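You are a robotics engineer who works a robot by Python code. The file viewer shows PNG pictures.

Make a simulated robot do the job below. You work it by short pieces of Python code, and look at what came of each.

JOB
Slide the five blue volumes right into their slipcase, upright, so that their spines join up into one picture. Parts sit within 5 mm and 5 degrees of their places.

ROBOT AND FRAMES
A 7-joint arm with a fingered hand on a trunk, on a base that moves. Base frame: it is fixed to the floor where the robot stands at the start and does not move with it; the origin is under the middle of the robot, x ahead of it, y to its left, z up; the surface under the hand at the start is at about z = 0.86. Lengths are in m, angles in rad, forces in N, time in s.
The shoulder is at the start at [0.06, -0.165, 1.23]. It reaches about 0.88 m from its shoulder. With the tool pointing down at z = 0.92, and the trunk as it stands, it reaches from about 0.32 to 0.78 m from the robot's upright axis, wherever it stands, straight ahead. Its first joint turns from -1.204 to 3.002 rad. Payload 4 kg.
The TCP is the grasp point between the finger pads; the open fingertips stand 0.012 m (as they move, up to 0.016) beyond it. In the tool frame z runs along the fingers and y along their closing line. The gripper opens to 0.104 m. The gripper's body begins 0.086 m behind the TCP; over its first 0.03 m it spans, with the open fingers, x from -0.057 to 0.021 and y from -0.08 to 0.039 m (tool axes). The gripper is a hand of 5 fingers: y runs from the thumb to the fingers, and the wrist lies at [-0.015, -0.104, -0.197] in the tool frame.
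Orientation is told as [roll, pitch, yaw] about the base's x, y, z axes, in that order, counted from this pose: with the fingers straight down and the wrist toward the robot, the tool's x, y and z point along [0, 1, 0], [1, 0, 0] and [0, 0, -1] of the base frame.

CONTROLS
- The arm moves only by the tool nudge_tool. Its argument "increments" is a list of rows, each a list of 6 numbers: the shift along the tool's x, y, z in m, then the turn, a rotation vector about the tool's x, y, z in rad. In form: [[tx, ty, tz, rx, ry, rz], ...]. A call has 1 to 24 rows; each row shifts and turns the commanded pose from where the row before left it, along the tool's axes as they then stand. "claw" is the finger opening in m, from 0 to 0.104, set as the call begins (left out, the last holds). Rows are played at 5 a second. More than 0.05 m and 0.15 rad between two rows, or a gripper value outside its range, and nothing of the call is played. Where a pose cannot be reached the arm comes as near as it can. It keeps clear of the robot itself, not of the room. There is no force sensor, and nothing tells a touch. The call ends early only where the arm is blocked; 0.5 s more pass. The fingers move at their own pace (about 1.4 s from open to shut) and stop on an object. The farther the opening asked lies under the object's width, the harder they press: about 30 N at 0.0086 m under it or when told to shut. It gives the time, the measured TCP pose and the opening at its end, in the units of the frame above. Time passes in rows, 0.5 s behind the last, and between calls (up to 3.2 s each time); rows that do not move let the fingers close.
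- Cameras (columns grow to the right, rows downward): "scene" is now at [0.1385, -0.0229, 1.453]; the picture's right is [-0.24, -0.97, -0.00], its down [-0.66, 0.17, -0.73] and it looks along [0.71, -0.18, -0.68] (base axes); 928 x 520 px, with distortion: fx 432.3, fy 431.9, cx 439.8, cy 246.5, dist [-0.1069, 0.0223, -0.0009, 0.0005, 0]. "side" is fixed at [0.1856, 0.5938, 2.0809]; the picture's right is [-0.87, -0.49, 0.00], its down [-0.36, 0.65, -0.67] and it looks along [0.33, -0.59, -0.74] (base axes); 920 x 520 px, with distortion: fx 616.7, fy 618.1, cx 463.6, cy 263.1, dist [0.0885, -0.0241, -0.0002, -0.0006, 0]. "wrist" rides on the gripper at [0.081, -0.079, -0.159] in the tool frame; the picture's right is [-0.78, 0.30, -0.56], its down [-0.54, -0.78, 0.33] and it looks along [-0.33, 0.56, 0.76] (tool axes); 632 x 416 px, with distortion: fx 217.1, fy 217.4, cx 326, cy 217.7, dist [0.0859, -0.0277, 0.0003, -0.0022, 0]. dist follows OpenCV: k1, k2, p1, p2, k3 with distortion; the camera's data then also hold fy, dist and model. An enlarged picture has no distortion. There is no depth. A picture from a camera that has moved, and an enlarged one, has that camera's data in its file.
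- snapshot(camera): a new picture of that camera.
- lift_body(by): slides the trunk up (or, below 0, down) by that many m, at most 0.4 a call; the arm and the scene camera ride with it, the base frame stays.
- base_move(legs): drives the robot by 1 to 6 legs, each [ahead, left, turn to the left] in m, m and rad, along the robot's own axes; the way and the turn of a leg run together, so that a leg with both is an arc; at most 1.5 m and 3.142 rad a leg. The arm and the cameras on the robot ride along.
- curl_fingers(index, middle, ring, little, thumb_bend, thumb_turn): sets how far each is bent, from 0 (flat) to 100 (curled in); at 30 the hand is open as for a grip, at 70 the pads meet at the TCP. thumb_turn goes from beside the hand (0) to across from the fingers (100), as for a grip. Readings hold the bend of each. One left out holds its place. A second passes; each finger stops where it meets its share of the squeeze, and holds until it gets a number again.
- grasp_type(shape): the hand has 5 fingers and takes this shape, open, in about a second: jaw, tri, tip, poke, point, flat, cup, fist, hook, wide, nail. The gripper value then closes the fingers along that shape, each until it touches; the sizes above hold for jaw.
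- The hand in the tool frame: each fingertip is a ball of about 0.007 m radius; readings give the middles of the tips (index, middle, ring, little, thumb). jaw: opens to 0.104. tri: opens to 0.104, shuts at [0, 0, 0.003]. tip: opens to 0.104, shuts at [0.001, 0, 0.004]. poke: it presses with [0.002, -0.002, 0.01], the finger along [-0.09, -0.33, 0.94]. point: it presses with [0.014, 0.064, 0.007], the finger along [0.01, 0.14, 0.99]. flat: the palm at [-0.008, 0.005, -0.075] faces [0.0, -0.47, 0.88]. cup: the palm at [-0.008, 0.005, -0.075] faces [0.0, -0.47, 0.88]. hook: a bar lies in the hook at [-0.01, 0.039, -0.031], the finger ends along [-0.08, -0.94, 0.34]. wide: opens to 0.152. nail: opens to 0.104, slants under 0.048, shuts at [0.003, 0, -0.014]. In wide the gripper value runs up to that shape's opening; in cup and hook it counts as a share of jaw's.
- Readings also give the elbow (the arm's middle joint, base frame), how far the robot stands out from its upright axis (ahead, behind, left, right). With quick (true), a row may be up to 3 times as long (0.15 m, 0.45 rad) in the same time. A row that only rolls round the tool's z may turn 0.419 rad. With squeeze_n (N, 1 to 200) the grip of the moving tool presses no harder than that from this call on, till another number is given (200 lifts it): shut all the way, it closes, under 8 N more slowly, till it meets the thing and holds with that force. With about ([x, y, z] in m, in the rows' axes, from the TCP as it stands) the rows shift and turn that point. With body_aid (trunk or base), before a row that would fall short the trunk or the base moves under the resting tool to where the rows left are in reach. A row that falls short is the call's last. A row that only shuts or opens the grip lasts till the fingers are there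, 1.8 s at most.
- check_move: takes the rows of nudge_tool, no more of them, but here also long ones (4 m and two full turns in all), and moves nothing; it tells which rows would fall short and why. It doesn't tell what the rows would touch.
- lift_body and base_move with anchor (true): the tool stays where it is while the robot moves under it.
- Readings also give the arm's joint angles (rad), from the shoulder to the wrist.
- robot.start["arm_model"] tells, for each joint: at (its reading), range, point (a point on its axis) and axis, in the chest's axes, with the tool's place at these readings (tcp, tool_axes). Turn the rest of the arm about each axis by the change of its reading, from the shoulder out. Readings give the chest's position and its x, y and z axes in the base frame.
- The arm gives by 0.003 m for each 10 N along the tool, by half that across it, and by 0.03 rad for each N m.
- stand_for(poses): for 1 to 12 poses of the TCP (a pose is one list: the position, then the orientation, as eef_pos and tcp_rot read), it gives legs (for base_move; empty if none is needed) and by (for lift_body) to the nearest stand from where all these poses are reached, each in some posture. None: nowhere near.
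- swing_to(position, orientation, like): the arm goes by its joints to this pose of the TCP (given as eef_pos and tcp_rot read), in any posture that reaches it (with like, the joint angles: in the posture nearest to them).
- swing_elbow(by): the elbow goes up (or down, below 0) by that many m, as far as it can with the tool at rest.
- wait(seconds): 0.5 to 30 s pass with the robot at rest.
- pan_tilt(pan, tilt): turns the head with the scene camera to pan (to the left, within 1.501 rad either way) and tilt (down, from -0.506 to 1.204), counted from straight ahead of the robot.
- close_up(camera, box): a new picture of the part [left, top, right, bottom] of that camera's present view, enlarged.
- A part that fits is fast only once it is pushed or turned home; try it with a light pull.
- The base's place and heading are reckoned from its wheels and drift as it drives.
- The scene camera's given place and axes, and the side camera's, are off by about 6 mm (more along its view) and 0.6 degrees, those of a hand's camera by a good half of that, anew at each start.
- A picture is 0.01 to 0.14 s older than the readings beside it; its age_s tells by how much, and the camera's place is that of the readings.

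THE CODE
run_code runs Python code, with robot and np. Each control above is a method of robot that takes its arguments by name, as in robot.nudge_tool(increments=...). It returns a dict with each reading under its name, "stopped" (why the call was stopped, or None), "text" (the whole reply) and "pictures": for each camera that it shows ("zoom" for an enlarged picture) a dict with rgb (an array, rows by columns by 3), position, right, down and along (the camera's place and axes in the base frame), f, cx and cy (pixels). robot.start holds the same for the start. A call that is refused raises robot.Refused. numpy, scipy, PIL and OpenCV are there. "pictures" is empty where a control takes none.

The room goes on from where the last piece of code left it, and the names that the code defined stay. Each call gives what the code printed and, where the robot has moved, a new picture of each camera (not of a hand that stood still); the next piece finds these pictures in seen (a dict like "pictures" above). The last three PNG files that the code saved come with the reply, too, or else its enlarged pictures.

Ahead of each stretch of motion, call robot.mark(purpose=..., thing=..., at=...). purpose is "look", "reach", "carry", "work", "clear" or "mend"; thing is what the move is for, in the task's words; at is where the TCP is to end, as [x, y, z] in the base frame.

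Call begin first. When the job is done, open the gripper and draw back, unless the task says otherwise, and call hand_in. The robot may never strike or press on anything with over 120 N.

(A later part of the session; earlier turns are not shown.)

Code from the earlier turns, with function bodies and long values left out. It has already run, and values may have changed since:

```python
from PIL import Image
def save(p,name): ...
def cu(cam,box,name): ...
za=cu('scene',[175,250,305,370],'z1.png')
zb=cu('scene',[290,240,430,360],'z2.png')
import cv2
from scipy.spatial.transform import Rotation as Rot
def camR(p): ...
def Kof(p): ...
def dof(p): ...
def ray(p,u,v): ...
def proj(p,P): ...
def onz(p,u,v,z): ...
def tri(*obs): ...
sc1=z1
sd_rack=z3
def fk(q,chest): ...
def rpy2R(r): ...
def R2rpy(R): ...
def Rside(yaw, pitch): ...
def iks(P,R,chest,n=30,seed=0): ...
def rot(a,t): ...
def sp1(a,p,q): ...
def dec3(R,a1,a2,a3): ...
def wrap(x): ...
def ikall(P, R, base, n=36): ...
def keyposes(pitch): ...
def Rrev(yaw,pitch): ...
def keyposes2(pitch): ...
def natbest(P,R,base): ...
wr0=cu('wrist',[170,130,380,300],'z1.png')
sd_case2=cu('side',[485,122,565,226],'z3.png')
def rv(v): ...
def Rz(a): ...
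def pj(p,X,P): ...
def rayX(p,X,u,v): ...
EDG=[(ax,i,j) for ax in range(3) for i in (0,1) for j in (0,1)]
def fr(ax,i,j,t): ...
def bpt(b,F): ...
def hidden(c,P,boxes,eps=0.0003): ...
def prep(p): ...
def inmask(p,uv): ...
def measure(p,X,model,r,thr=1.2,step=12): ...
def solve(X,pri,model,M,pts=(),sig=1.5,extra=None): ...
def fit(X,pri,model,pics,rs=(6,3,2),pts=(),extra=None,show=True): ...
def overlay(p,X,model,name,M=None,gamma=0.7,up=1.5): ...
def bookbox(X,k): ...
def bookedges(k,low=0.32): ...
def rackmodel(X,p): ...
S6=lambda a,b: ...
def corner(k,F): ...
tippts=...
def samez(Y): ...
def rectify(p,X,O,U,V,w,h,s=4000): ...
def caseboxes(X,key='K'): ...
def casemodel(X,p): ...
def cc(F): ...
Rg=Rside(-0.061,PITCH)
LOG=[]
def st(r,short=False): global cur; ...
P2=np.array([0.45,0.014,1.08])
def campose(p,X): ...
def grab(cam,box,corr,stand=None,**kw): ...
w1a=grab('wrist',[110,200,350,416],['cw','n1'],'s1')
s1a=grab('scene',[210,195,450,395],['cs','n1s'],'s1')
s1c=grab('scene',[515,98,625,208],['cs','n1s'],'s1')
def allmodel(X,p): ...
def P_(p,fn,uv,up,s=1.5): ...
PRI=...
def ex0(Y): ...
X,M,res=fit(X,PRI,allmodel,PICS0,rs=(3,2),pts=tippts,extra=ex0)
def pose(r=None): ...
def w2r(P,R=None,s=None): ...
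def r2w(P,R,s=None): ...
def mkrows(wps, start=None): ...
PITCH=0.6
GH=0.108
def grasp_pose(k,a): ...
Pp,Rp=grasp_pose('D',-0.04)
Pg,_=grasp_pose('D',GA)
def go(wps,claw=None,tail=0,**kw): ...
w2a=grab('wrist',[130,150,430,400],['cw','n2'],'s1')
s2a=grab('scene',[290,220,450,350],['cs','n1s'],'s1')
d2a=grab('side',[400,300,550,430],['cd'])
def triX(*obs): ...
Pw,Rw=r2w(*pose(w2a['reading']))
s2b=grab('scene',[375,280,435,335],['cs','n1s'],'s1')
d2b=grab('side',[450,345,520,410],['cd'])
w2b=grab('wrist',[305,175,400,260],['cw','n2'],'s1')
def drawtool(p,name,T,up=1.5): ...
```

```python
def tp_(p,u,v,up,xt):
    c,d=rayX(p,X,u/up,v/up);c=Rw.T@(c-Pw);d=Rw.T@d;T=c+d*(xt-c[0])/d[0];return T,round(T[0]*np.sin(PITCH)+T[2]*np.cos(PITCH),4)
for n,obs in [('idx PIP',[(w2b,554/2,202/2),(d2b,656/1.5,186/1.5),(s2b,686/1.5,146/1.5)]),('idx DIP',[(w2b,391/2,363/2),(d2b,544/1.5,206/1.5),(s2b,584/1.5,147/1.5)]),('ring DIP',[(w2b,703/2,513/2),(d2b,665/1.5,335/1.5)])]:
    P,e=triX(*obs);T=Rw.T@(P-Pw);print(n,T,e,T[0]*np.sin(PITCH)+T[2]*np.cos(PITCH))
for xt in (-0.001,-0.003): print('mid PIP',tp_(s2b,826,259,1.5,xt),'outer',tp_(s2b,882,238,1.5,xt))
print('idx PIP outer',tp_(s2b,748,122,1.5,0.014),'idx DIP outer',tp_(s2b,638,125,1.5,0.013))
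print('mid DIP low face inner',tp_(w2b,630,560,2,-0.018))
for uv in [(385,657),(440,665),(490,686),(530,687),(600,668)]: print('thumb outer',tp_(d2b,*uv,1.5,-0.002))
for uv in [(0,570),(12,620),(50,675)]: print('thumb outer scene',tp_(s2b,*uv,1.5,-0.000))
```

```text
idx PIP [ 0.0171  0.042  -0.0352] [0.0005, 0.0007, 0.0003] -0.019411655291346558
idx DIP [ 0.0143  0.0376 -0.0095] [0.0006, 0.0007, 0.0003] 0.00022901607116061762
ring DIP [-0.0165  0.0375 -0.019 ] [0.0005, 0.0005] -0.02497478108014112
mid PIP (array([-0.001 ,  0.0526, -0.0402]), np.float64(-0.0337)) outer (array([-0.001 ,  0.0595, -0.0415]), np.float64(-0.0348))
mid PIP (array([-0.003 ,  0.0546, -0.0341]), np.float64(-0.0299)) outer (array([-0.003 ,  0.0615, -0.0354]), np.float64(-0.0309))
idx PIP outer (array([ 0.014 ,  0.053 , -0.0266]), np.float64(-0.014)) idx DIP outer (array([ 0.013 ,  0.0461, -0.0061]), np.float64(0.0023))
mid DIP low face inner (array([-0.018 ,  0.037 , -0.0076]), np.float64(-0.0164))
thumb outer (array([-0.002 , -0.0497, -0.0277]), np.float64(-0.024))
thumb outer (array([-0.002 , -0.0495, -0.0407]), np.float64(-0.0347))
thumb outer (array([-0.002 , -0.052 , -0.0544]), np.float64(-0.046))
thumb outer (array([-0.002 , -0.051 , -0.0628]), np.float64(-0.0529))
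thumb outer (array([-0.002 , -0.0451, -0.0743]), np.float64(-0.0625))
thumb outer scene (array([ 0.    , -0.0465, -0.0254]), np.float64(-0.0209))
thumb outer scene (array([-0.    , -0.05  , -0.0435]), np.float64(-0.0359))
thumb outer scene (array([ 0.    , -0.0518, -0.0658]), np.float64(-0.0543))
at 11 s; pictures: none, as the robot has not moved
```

```python
r=robot.snapshot(camera='wrist');print(r['text']);print(r['pictures']['wrist']['position'],w2a['position'],seen['wrist']['position'])
HANDMASK=lambda p:None
w2a['masks']=[[(335,250),(345,222),(400,225),(410,190),(372,135),(385,95),(420,60),(520,30),(632,90),(632,416),(540,330),(440,300),(340,280)]]
PRI['n2']=(np.zeros(6),S6(.0005,.002))
PICS0=[sc1,sd_rack,wr0,za,zb,sd_case2,w1a,s1a,s1c,w2a]
def tipfn(p,i): 
    def f(Y):
        P,R=pose(p['reading']);d=Y[p['stand']];return Rz(d[2])@(P+R@np.array(p['reading']['fingertips'][i]))+[d[0],d[1],0]
    return f
w2t=dict(w2b,corr=['cw'])
tippts2=tippts+[(w2t,tipfn(w2t,0),np.array([353,532])/2,2.5),(w2t,tipfn(w2t,1),np.array([486,615])/2,2.5),(w2t,tipfn(w2t,2),np.array([635,678])/2,2.5)]
X,M,res=fit(X,PRI,allmodel,PICS0,rs=(3,2),pts=tippts2,extra=ex0)
```

```text
taken
[0.4436 0.0887 1.1376] [0.4436 0.0887 1.1376] [0.4436 0.0887 1.1376]
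n 1643 median px 0.19
  dim [0.1243 0.0251 0.1845] +- [0.0005 0.0001 0.0007]
  cs [-0.0019 -0.001  -0.0006 -0.0064 -0.0031  0.0032] +- [0.0012 0.0009 0.0016 0.0013 0.002  0.0019]
  cd [-0.0016  0.0012  0.0008  0.0031  0.0082  0.0042] +- [0.0022 0.0019 0.0032 0.0013 0.002  0.0023]
  cw [ 0.001   0.0002  0.0023 -0.0013 -0.0038  0.0026] +- [0.0005 0.0005 0.0013 0.0017 0.0022 0.0023]
  s1 [-0.0001  0.0042  0.0001] +- [0.0007 0.001  0.0018]
  n0 [ 0.0001  0.0002  0.0002  0.0009 -0.001   0.0006] +- [0.0004 0.0004 0.0005 0.0016 0.0015 0.0017]
  n1 [-0.     -0.0002 -0.0003 -0.0006  0.0011  0.0007] +- [0.0004 0.0004 0.0004 0.0015 0.0015 0.0016]
  n1s [-0.0001  0.     -0.0001  0.001   0.0002  0.0002] +- [0.0005 0.0005 0.0004 0.0009 0.0012 0.0013]
  K [ 0.6479 -0.6519  0.8617 -0.0761 -0.     -0.    ] +- [0.0023 0.0028 0.0021 0.0035 0.0003 0.0003]
  cdim [0.1294 0.1368 0.1916 0.002 ] +- [0.0005 0.0006 0.0007 0.    ]
  A [ 0.5765  0.1995  0.8731 -0.0604  0.     -0.    ] +- [0.0011 0.0008 0.0016 0.003  0.0005 0.0005]
  B [ 0.5727  0.1357  0.8731 -0.0604  0.0002  0.0001] +- [0.0011 0.0008 0.0016 0.0027 0.0005 0.0005]
  C [ 0.5691  0.0717  0.873  -0.0591  0.0001 -0.    ] +- [0.001  0.0008 0.0016 0.0027 0.0005 0.0005]
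  D [ 0.5653  0.0078  0.8731 -0.0595 -0.0001 -0.    ] +- [0.001  0.0008 0.0016 0.0028 0.0005 0.0005]
  E [ 0.5616 -0.0562  0.8731 -0.0591 -0.0001  0.    ] +- [0.001  0.0009 0.0016 0.0036 0.0005 0.0005]
  n2 [-0.0002 -0.      0.0002 -0.0007 -0.0005 -0.0006] +- [0.0004 0.0004 0.0004 0.0016 0.0016 0.0016]
at 11 s; pictures: none, as the robot has not moved
```

```python
GA=0.023
def grasp_pose(k,a,l=0,h=0):
    b=X[k];return w2r(b[:3]+Rz(b[3])@[a,l,GH+h],Rside(b[3],PITCH))
go([(*grasp_pose('D',-0.02,0.0025),0.012),(*grasp_pose('D',GA-0.006,0.0025),0.013),(*grasp_pose('D',GA,0.0025),0.006)],claw=0.037)
print(cur['fingertips'])
X['n3']=np.zeros(6)
w3a=grab('wrist',[60,120,430,400],['cw','n3'],'s1')
s3a=grab('scene',[310,240,430,340],['cs','n1s'],'s1')
d3a=grab('side',[400,310,510,410],['cd'])
overlay(w3a,X,allmodel,'z1.png',up=2);overlay(s3a,X,allmodel,'z2.png');overlay(d3a,X,allmodel,'z3.png')
```

```text
t 12.3 stopped None pos [0.5894, 0.006, 0.9818] rot [0.971, -0.006, -1.631] gap 0.037
   q [0.45, 0.457, -0.712, 1.681, -0.471, -1.569, 2.569] elbow [0.1691, -0.0696, 1.046] base [-0.0388, 0.2357, -0.004] chest z 1.3188
   err mm [0.9 1.3 0.7] rad [-0.006   0.0002 -0.0006] rows 6
[[0.006, 0.0265, 0.0042], [-0.0109, 0.026, 0.0042], [-0.0272, 0.026, -0.0004], [-0.0431, 0.0279, -0.0123], [-0.0001, -0.027, 0.0026]]
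at 12 s; pictures: scene, wrist, side, z1.png, z2.png, z3.png
```

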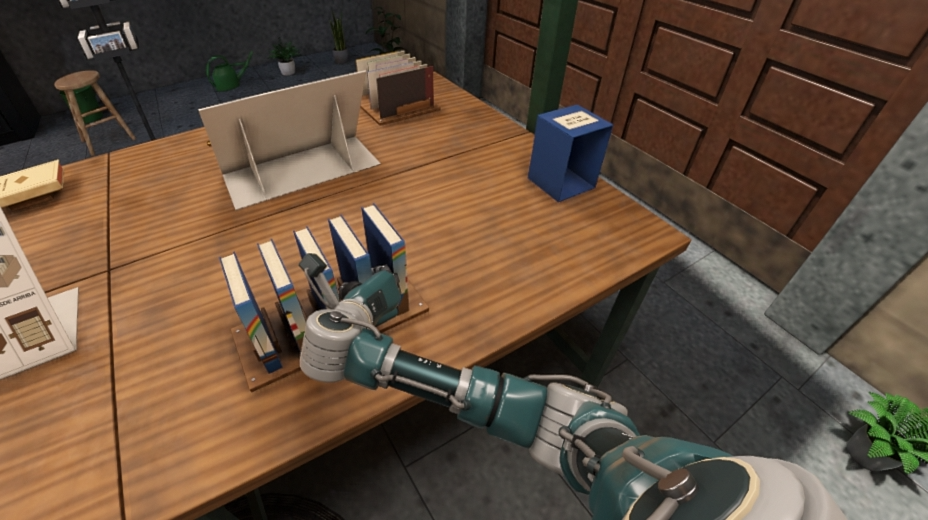

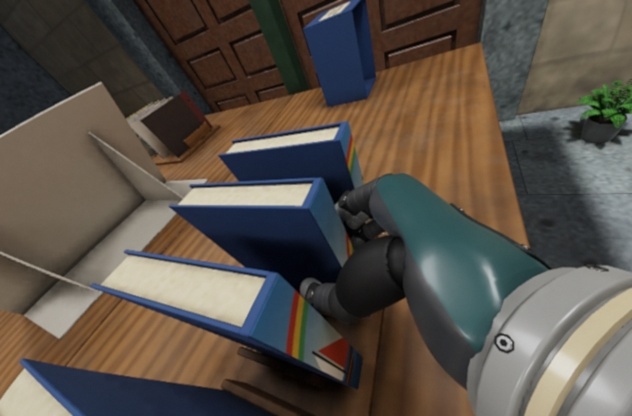

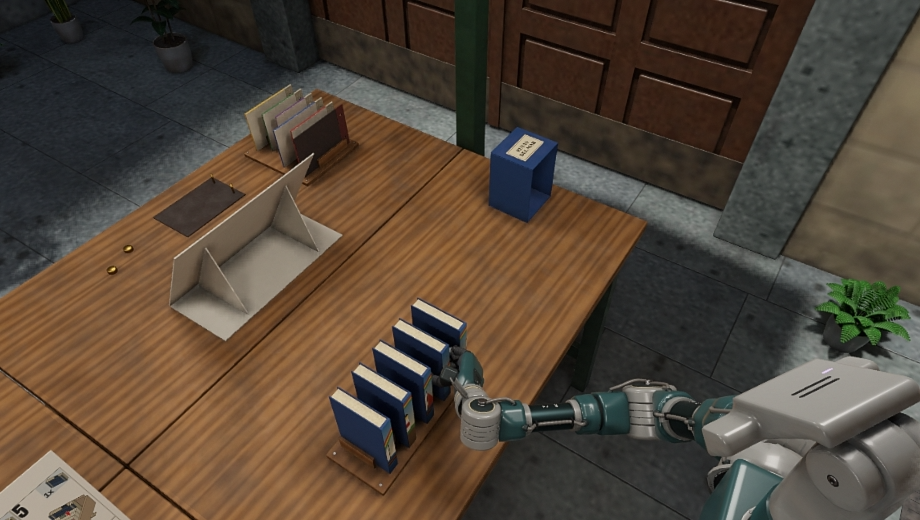

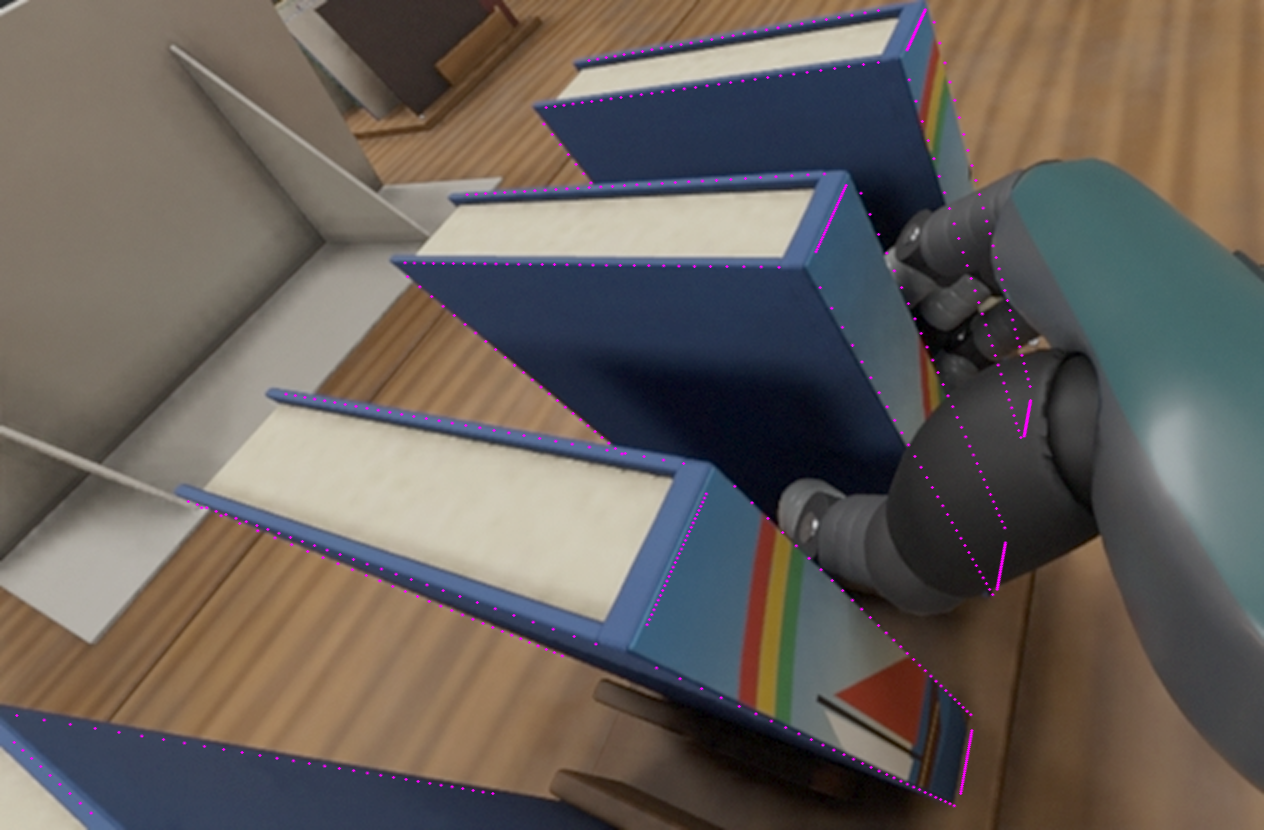

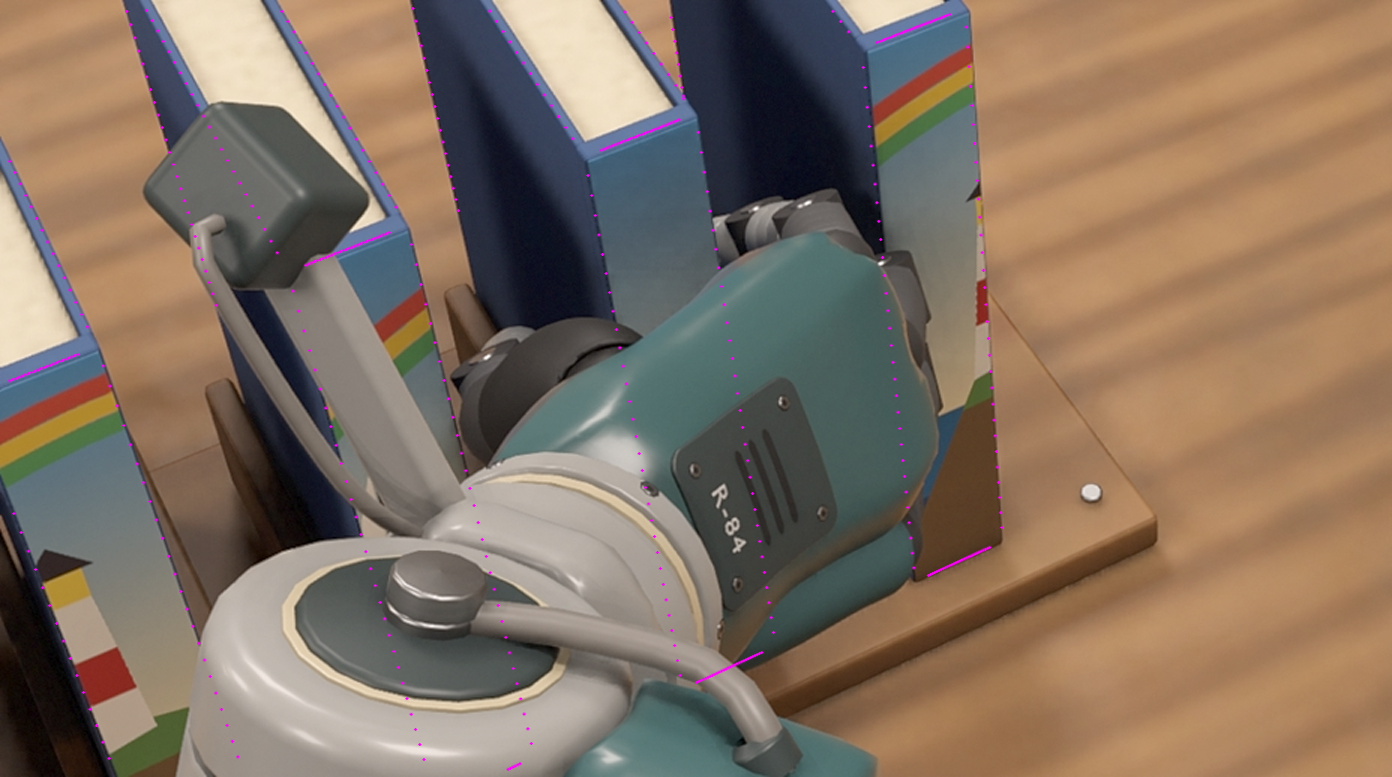

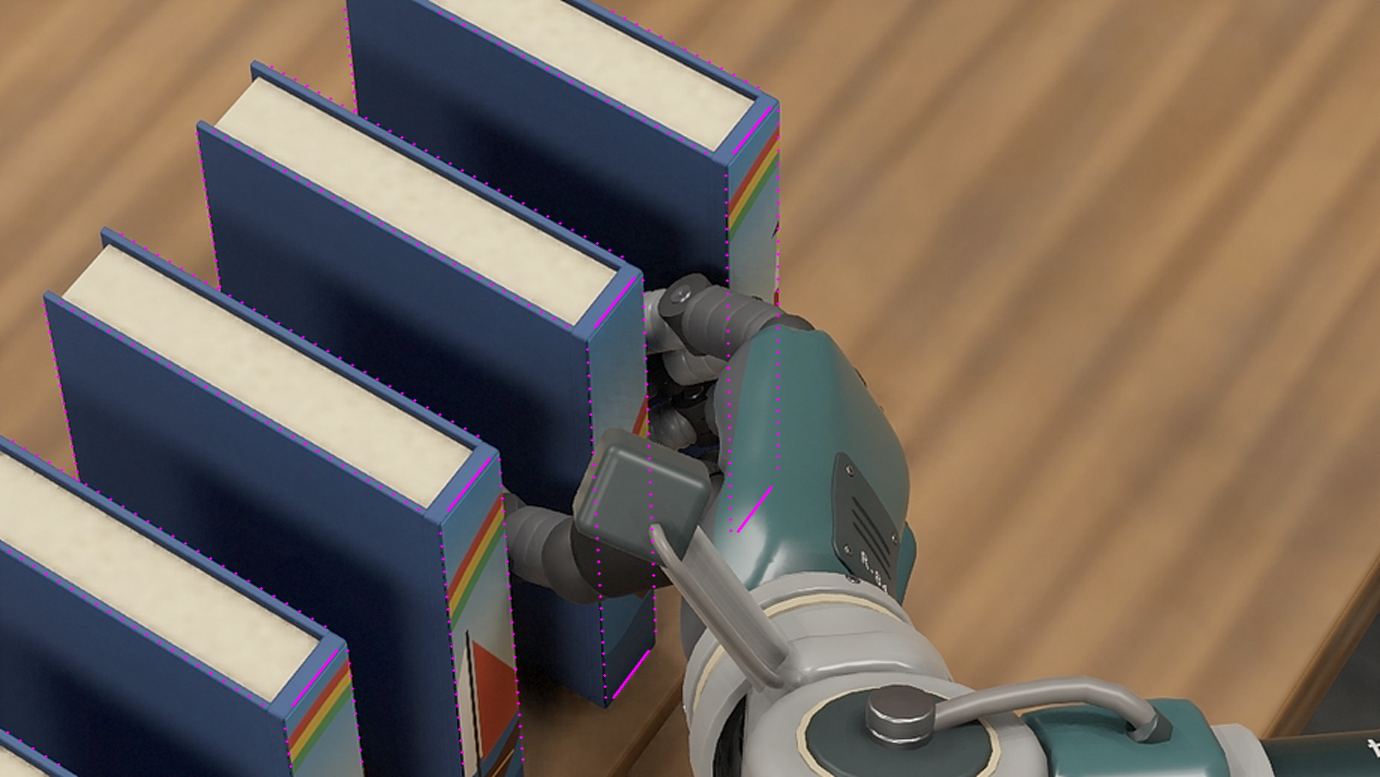

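```python
def comp(A,B,C):
    # A * inv(B) * C
    return A[0]+A[1]@B[1].T@(C[0]-B[0]),A[1]@B[1].T@C[1]
CMD=comp(comp((P2,Rg),pose(LOG[-3]),(Pp,Rp)),pose(LOG[-2]),grasp_pose('D',GA,0.0025))
P,R=pose();print('meas-cmd',(P-CMD[0])*1e3,Rot.from_matrix(R@CMD[1].T).as_rotvec())
print(robot.check_move(increments=[[0.]*6])['text']);print(CMD[0]+np.array(cur['fingertips'])@CMD[1].T);print(P+np.array(cur['fingertips'])@R.T)
def go(wps,claw=None,tail=0,head=0,**kw):
    global CMD
    rows=[[0.]*6]*head+mkrows(wps,CMD)+[[0.]*6]*tail
    c=robot.check_move(increments=rows)
    if not c['text'].startswith('every row is in reach'): raise RuntimeError(c['text'])
    a=dict(increments=rows,**kw)
    if claw is not None: a['claw']=claw
    r=st(robot.nudge_tool(**a));P,R=pose();CMD=(wps[-1][0].copy(),wps[-1][1].copy())
    print('   err mm',((P-CMD[0])*1e3).round(1),'rad',Rot.from_matrix(R@CMD[1].T).as_rotvec().round(4),'rows',len(rows))
    return r
go([(*grasp_pose('D',GA,0.0),0.01)],claw=0.0,tail=3)
print(cur['fingertips'],cur['bend'])
X['n4']=np.zeros(6)
w4a=grab('wrist',[60,120,430,400],['cw','n4'],'s1')
s4a=grab('scene',[290,200,430,340],['cs','n1s'],'s1')
overlay(w4a,X,allmodel,'z1.png',up=2);overlay(s4a,X,allmodel,'z2.png')
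```

```text
meas-cmd [-0.4293  0.0696  0.8938] [ 0.002  -0.0007 -0.0041]
every row is in reach
fingertips at the last pose, as now bent (base frame): [[0.595, -0.02, 0.984], [0.585, -0.02, 0.97], [0.573, -0.019, 0.959], [0.554, -0.02, 0.952], [0.594, 0.033, 0.979]]
[[ 0.5952 -0.0209  0.9837]
 [ 0.5857 -0.02    0.9697]
 [ 0.5727 -0.0193  0.9589]
 [ 0.5538 -0.0202  0.9525]
 [ 0.5934  0.0328  0.9791]]
[[ 0.5946 -0.0208  0.9845]
 [ 0.5852 -0.0199  0.9706]
 [ 0.5722 -0.0191  0.9597]
 [ 0.5533 -0.0199  0.9533]
 [ 0.5931  0.0328  0.9801]]
t 13.6 stopped None pos [0.5881, 0.0012, 0.9814] rot [0.973, 0.001, -1.63] gap 0.0182
   q [0.442, 0.468, -0.702, 1.689, -0.464, -1.56, 2.571] elbow [0.165, -0.0724, 1.0445] base [-0.0388, 0.2357, -0.004] chest z 1.3188
   err mm [-0.2 -1.   0.3] rad [ 0.0009 -0.0023  0.0003] rows 4
[[0.0063, 0.015, 0.0039], [-0.0105, 0.0162, 0.0044], [-0.0264, 0.0142, 0.0014], [-0.043, 0.0123, -0.0122], [0.0001, -0.0191, 0.0025]] [64.0, 64.0, 64.0, 68.0, 60.0, 100.0]
at 14 s; pictures: scene, wrist, side, z1.png, z2.png
```

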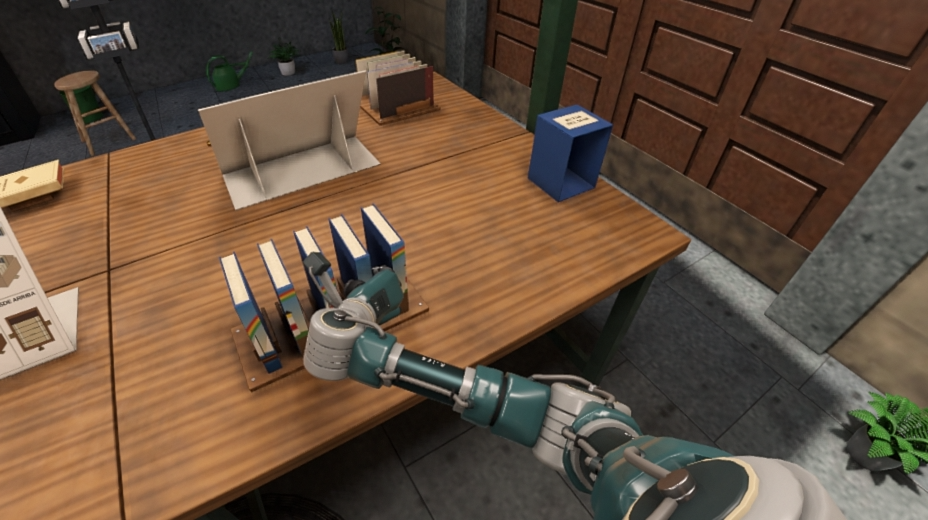

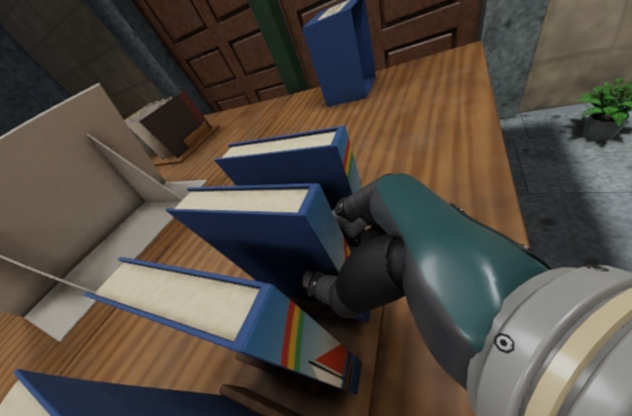

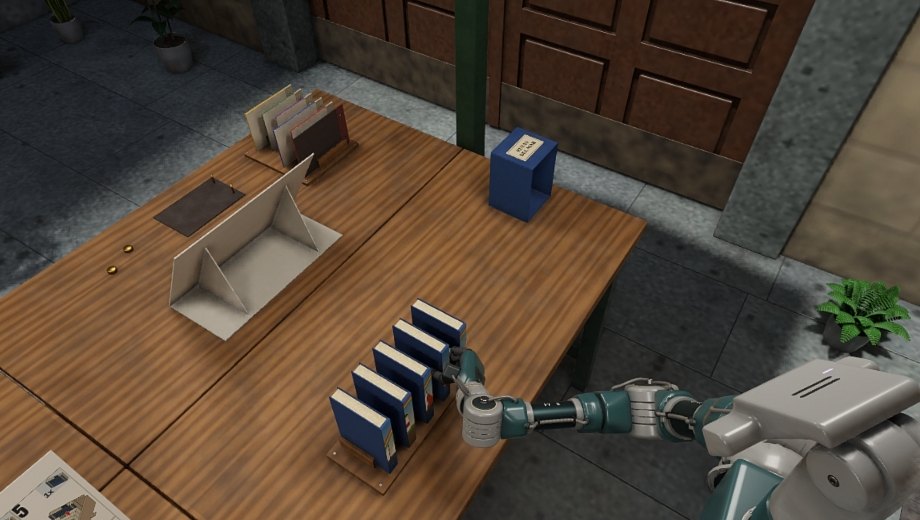

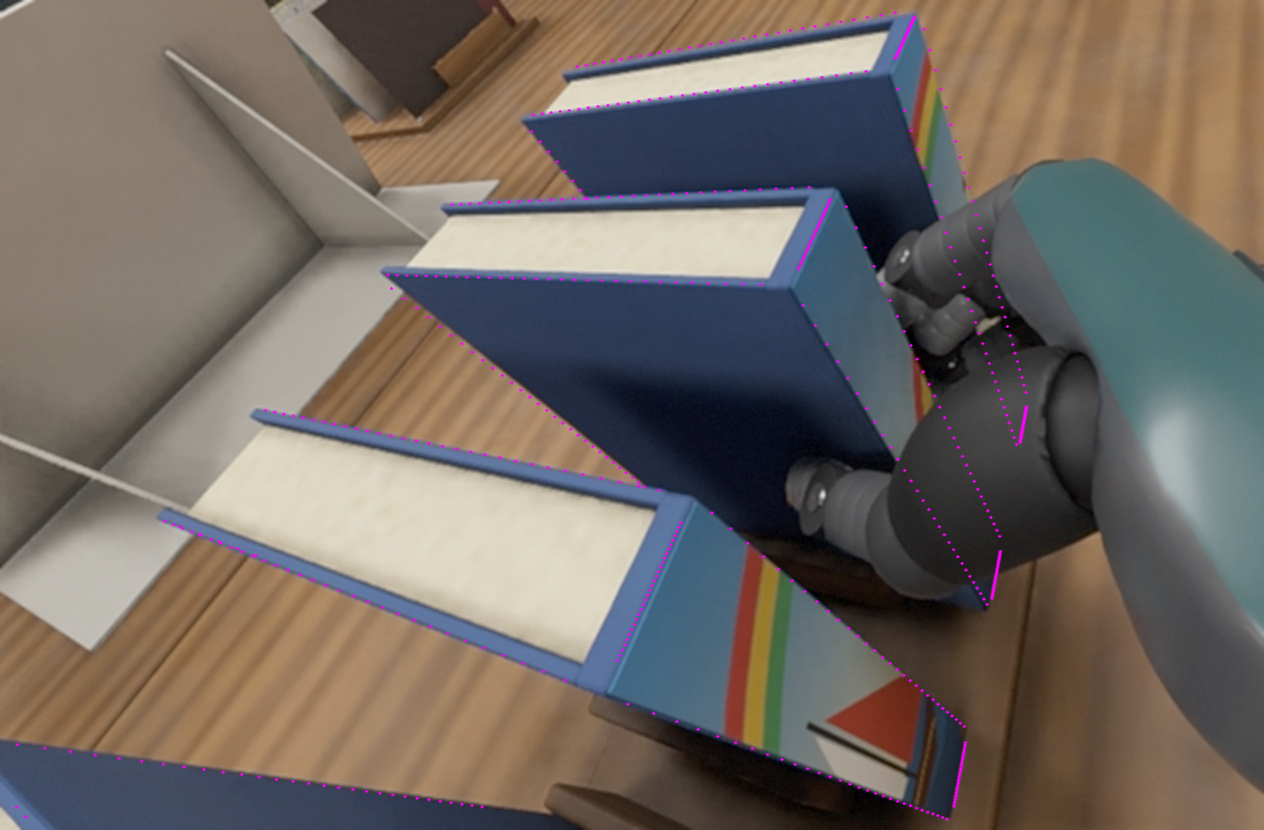

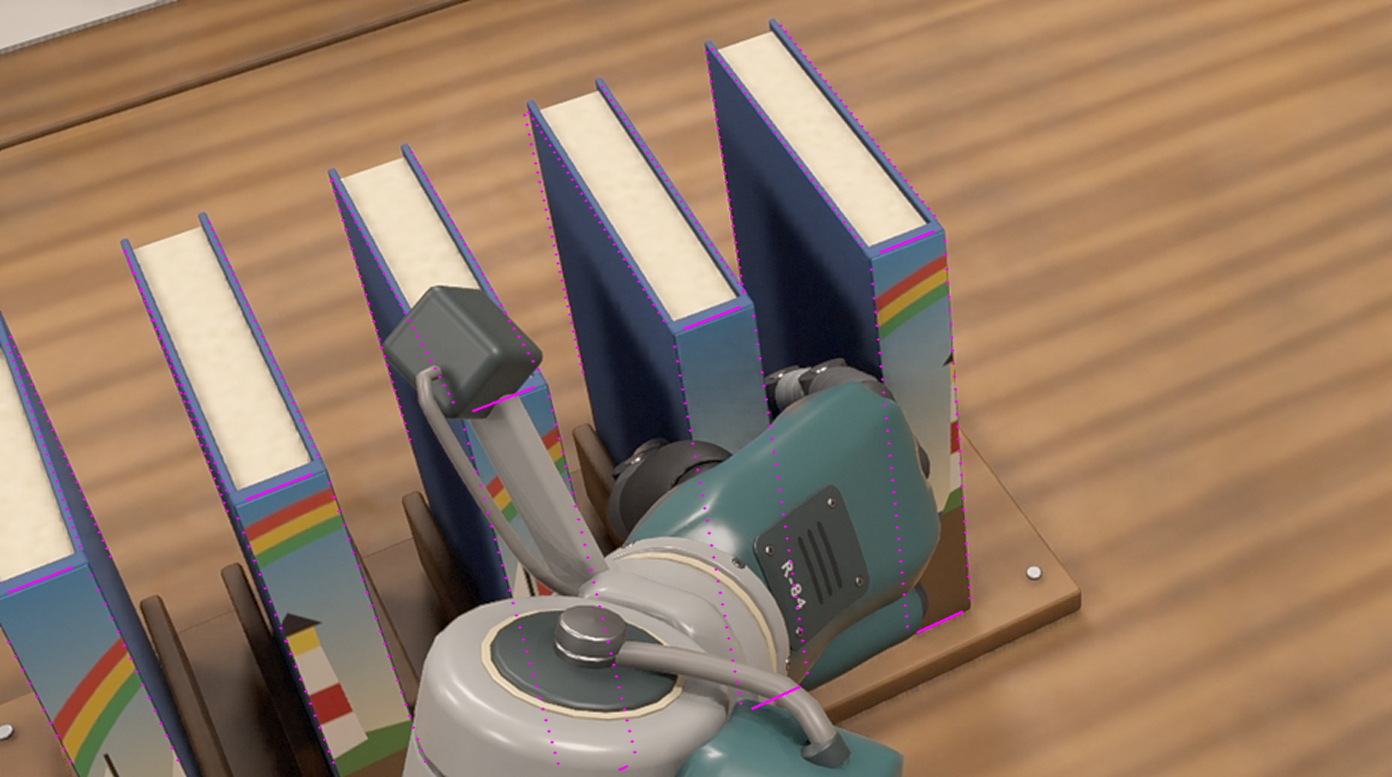

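```python
robot.mark(purpose='carry',thing='first blue volume',at=[0.62,-0.60,0.973])
go([(*grasp_pose('D',GA-0.002,0,0.008),0.005),(*grasp_pose('D',GA-0.02,0,0.014),0.01)])
print(cur['fingertips'],cur['bend'])
# held book: pose in the tool frame
def heldbox(X,p):
    h=X['H'];D,T,H=X['dim'];P,R=pose(p['reading'])
    if 'stand' in p: d=X[p['stand']];P=Rz(d[2])@P+[d[0],d[1],0];R=Rz(d[2])@R
    elif 'hs' in p: d=X[p['hs']];P=Rz(d[2])@P+[d[0],d[1],0];R=Rz(d[2])@R
    Rb=R@Rside(0,PITCH).T@rv(h[3:])   # book axes
    return (Rb,P-Rb@h[:3],np.array([0,-T/2,0]),np.array([D,T/2,H]))
HE=[('H',(0,0,1),(.05,.95)),('H',(0,1,1),(.05,.95)),('H',(1,0,1),(.15,.85)),('H',(2,0,0),(.03,.97)),('H',(2,0,1),(.03,.97)),('H',(2,1,0),(.03,.97)),('H',(2,1,1),(.03,.97)),('H',(0,1,0),(.03,.97)),('H',(1,0,0),(.15,.85))]
def model2(X,p):
    B={};E=[]
    for k in p.get('books',''): B[k]=bookbox(X,k);E+=bookedges(k)
    if p.get('held'): B['H']=heldbox(X,p);E+=HE
    if p.get('case'): B.update(caseboxes(X));E+=[('_out',e,(.05,.95)) for e in EDG]
    return B,E
# hand outline in the wrist picture, as directions of the camera
def todir(p,uv,up): return (np.array(uv,float)/up-[p['cx'],p['cy']])/p['f']
HM=todir(w4a,[(778,480),(795,450),(850,462),(885,465),(925,400),(905,345),(868,275),(895,228),(1015,160),(1100,148),(1500,350),(1500,1300),(1264,810),(1110,620),(1085,550),(950,608),(890,600),(800,545)],2)
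def handmask(p): p['masks']=[(HM*p['f']+[p['cx'],p['cy']]).tolist()];return p
X['H']=np.array([GA,-0.001,GH,0,0,0]);X['n5']=np.zeros(6)
w5=handmask(grab('wrist',[130,160,400,400],['cw'],'s1',held=1,books='CE'))
s5=grab('scene',[290,200,430,340],['cs','n1s'],'s1',held=1,books='ABCE')
overlay(w5,X,model2,'z1.png',up=2);overlay(s5,X,model2,'z2.png')
```

```text
t 14.8 stopped None pos [0.5677, 0.0045, 0.9955] rot [0.968, 0.001, -1.629] gap 0.0156
   q [0.408, 0.489, -0.688, 1.792, -0.463, -1.623, 2.536] elbow [0.1544, -0.0805, 1.0434] base [-0.0388, 0.2357, -0.004] chest z 1.3187
   err mm [-0.6  1.1  0.4] rad [0.0012 0.0027 0.0014] rows 4
[[0.008, 0.0156, 0.0041], [-0.0109, 0.0151, 0.003], [-0.0264, 0.0142, 0.0014], [-0.042, 0.012, -0.0118], [0.0011, -0.0203, 0.0032]] [64.0, 64.0, 64.0, 68.0, 60.0, 100.0]
at 15 s; pictures: scene, wrist, side, z1.png, z2.png
```

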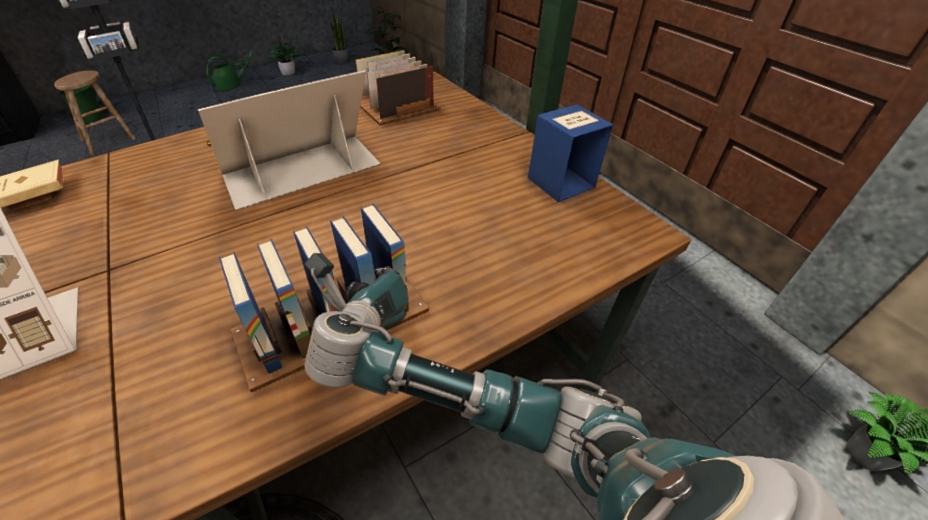

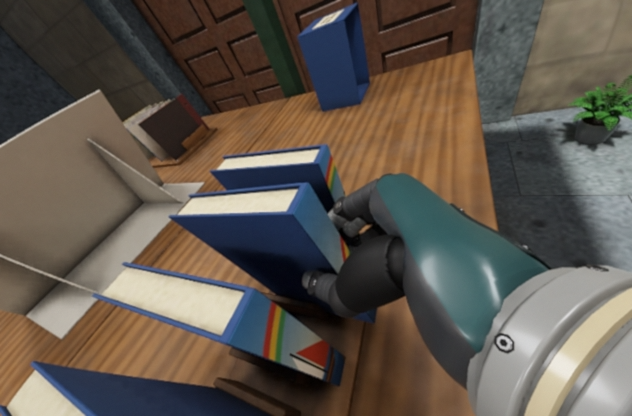

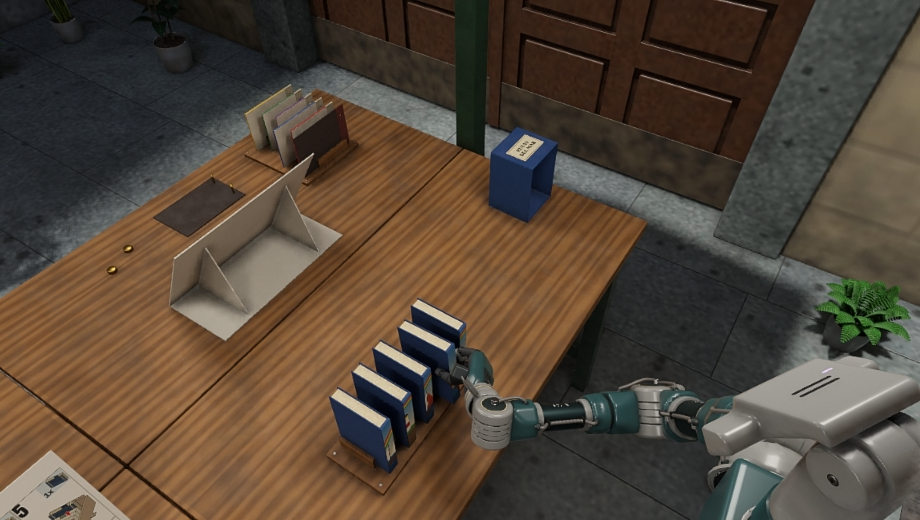

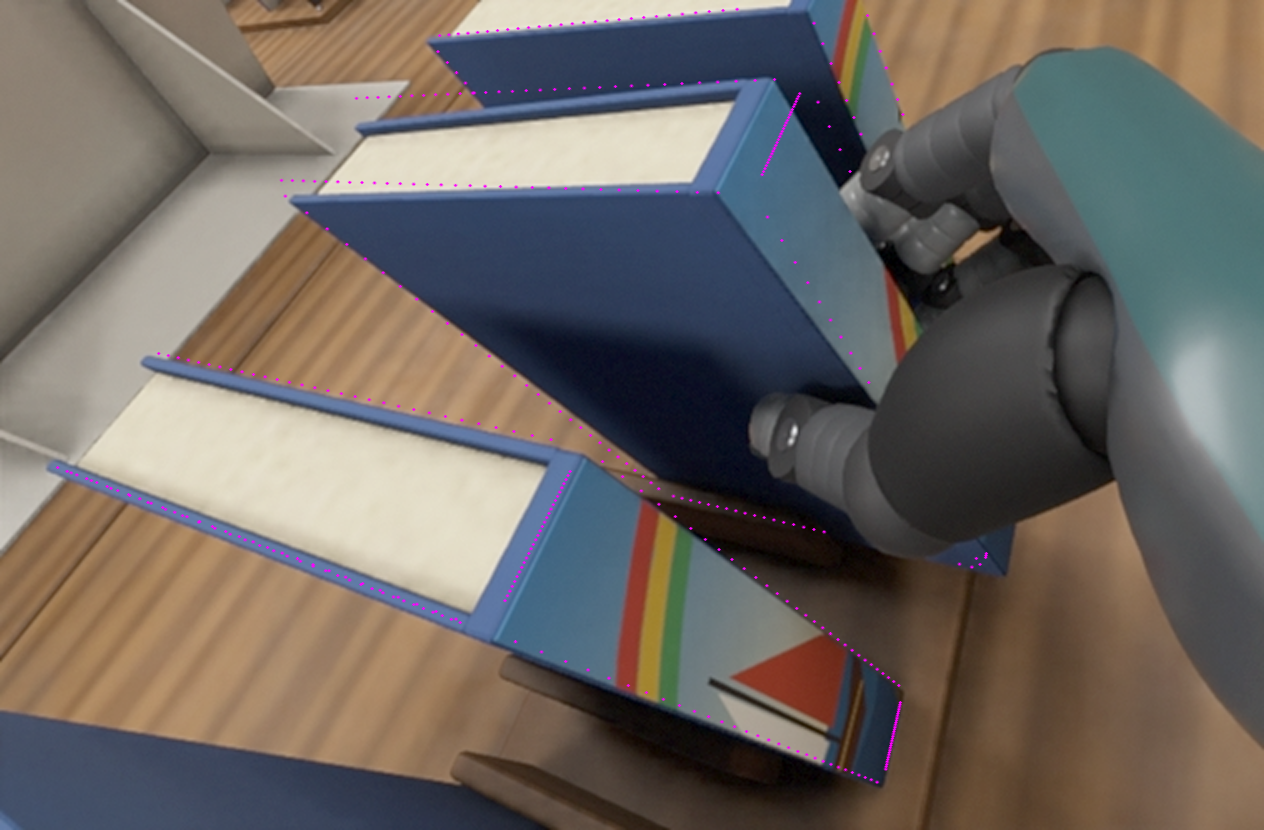

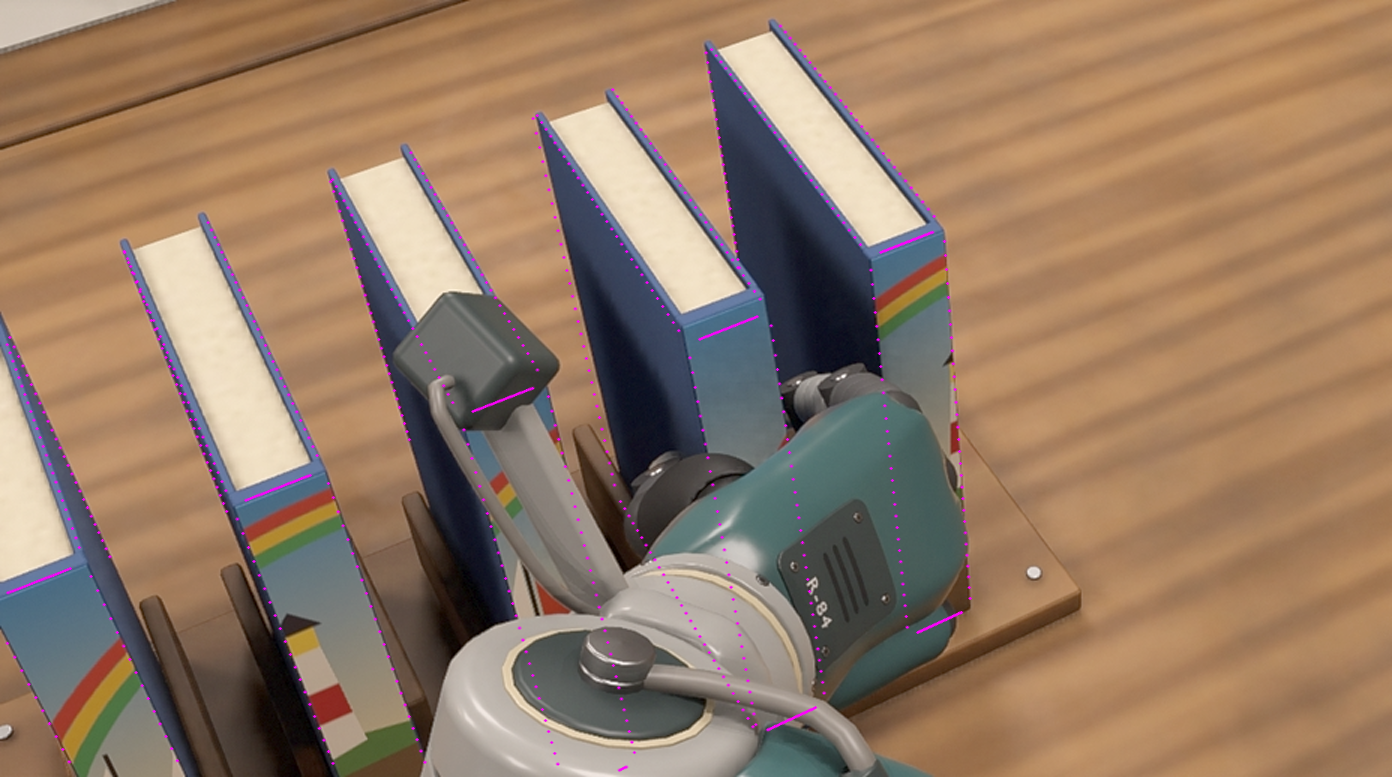

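```python
def hc(p,F): return lambda Y: bpt(heldbox(Y,p),np.array([F],float))
pts=[P_(w5,hc(w5,F),uv,2) for F,uv in [((1,1,1),(288,200)),((1,0,1),(358,124)),((0,0,1),(775,79)),((0,1,1),(718,193)),((0,1,0),(1006,575))]]
pts+=[P_(s5,hc(s5,F),uv,1.5) for F,uv in [((1,1,1),(535,114)),((1,0,1),(613,89)),((0,0,1),(764,293)),((0,1,1),(686,325))]]
pH={'H':(np.array([GA,0,GH,0,0,0]),S6(.01,.2))}
X,_,_=solve(X,pH,model2,[],pts)
w5['books']='';s5['books']=''
X,M,res=fit(X,pH,model2,[w5],rs=(3,2))
b=heldbox(X,w5);print('bottom corners',bpt(b,np.array([[0,.5,0],[1,.5,0]])),'plate',X['D'][2])
overlay(w5,X,model2,'z1.png',up=2)
d5=grab('side',[400,310,510,420],['cd'],hs='s1',held=1);overlay(d5,X,model2,'z2.png')
```

```text
n 38 median px 0.12
  H [ 0.0228 -0.0013  0.1087  0.007   0.0824 -0.0142] +- [0.001  0.0007 0.0007 0.0044 0.0073 0.0044]
bottom corners [[0.5358 0.0132 0.8892]
 [0.6593 0.0043 0.8786]] plate 0.8731265159393121
at 15 s; pictures: z1.png, z2.png
```

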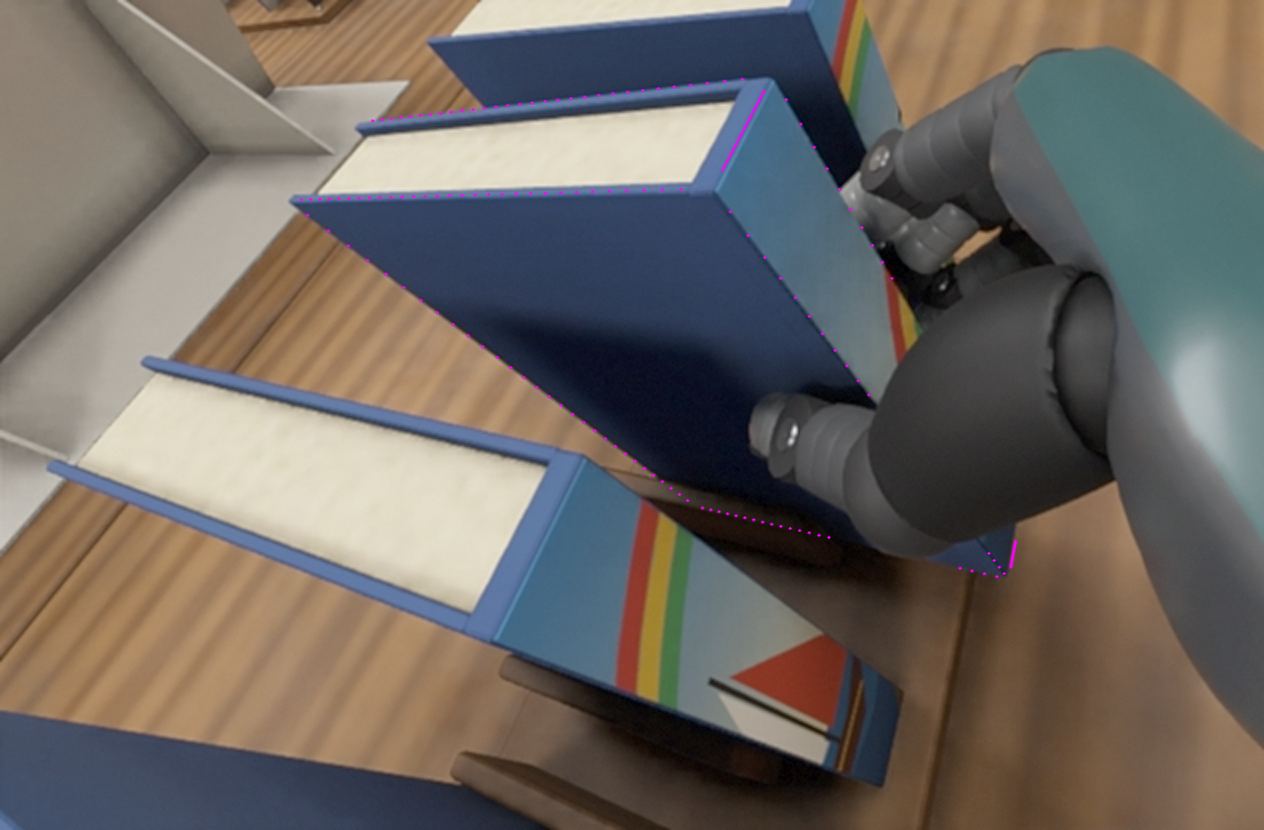

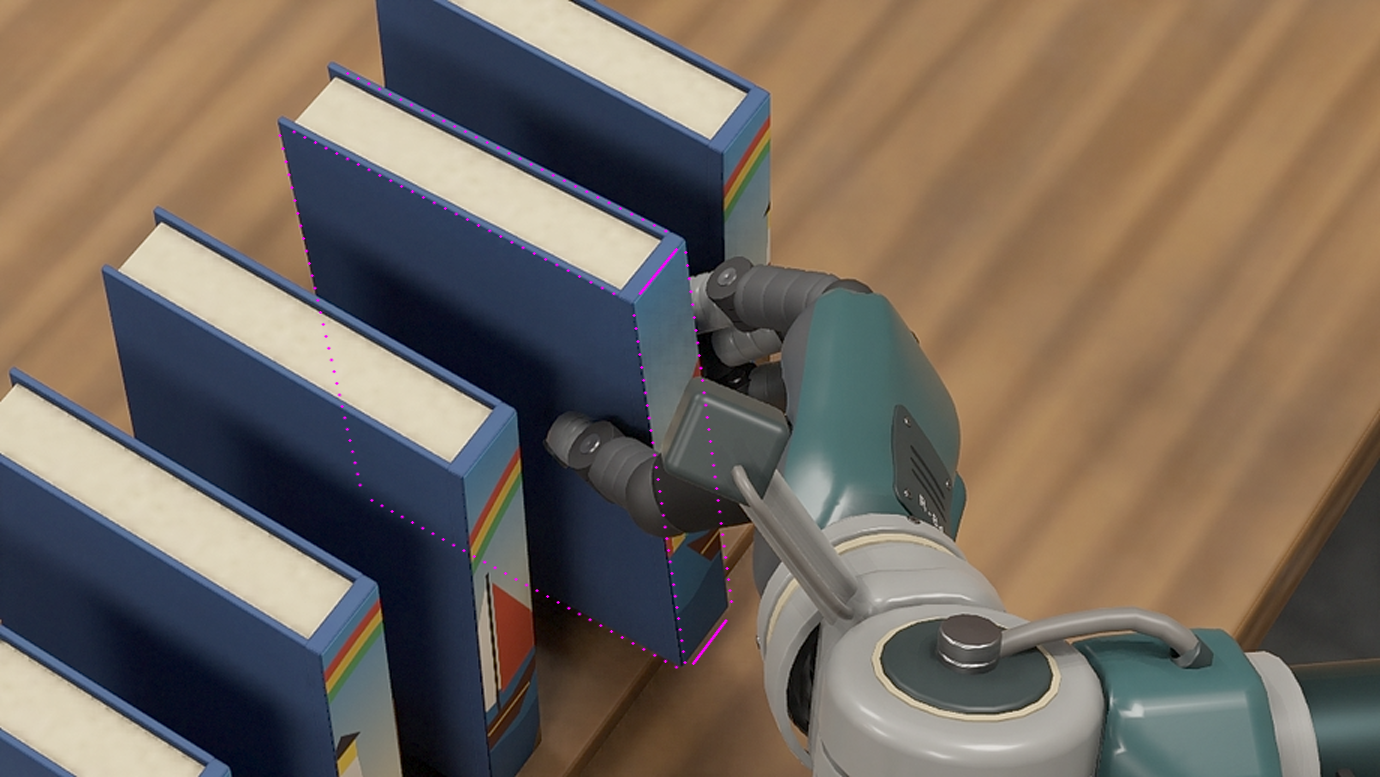

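```python
def tcp_for(O,Rb,h=None):
    # world pose of the book (spine-bottom middle, axes) -> TCP pose in the reading frame
    h=X['H'] if h is None else h
    return w2r(O+Rb@h[:3],Rb@rv(h[3:]).T@Rside(0,PITCH))
def rackpos(k,a,up): b=X[k];return b[:3]+Rz(b[3])@[a,0,up],Rz(b[3])
go([(*tcp_for(*rackpos('D',-0.06,0.018)),0.012),(*tcp_for(*rackpos('D',-0.135,0.02)),0.02),(*tcp_for(*rackpos('D',-0.145,0.02)),0.01)])
print(cur['fingertips'],cur['bend'])
w6=handmask(grab('wrist',[130,160,400,400],['cw'],'s1',held=1))
overlay(w6,X,model2,'z1.png',up=2)
X,M,res=fit(X,pH,model2,[w6],rs=(8,4,2))
overlay(w6,X,model2,'z2.png',up=2)
```

```text
t 17.3 stopped None pos [0.4437, 0.0086, 1.0012] rot [1.051, -0.006, -1.614] gap 0.0152
   q [0.023, 0.532, -0.616, 2.164, -0.724, -1.662, 2.562] elbow [0.0441, -0.0949, 1.0213] base [-0.0388, 0.2357, -0.004] chest z 1.3193
   err mm [ 0.4 -0.9 -0.6] rad [0.0017 0.0021 0.0024] rows 9
[[0.008, 0.0156, 0.0041], [-0.0116, 0.0149, 0.0043], [-0.027, 0.0145, -0.0007], [-0.042, 0.012, -0.0118], [0.0011, -0.0203, 0.0032]] [64.0, 64.0, 65.0, 68.0, 60.0, 100.0]
n 54 median px 0.33
  H [ 0.0206 -0.0027  0.1089  0.0279  0.1394 -0.0146] +- [0.0006 0.0005 0.0006 0.0036 0.0043 0.0033]
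at 17 s; pictures: scene, wrist, side, z1.png, z2.png
```

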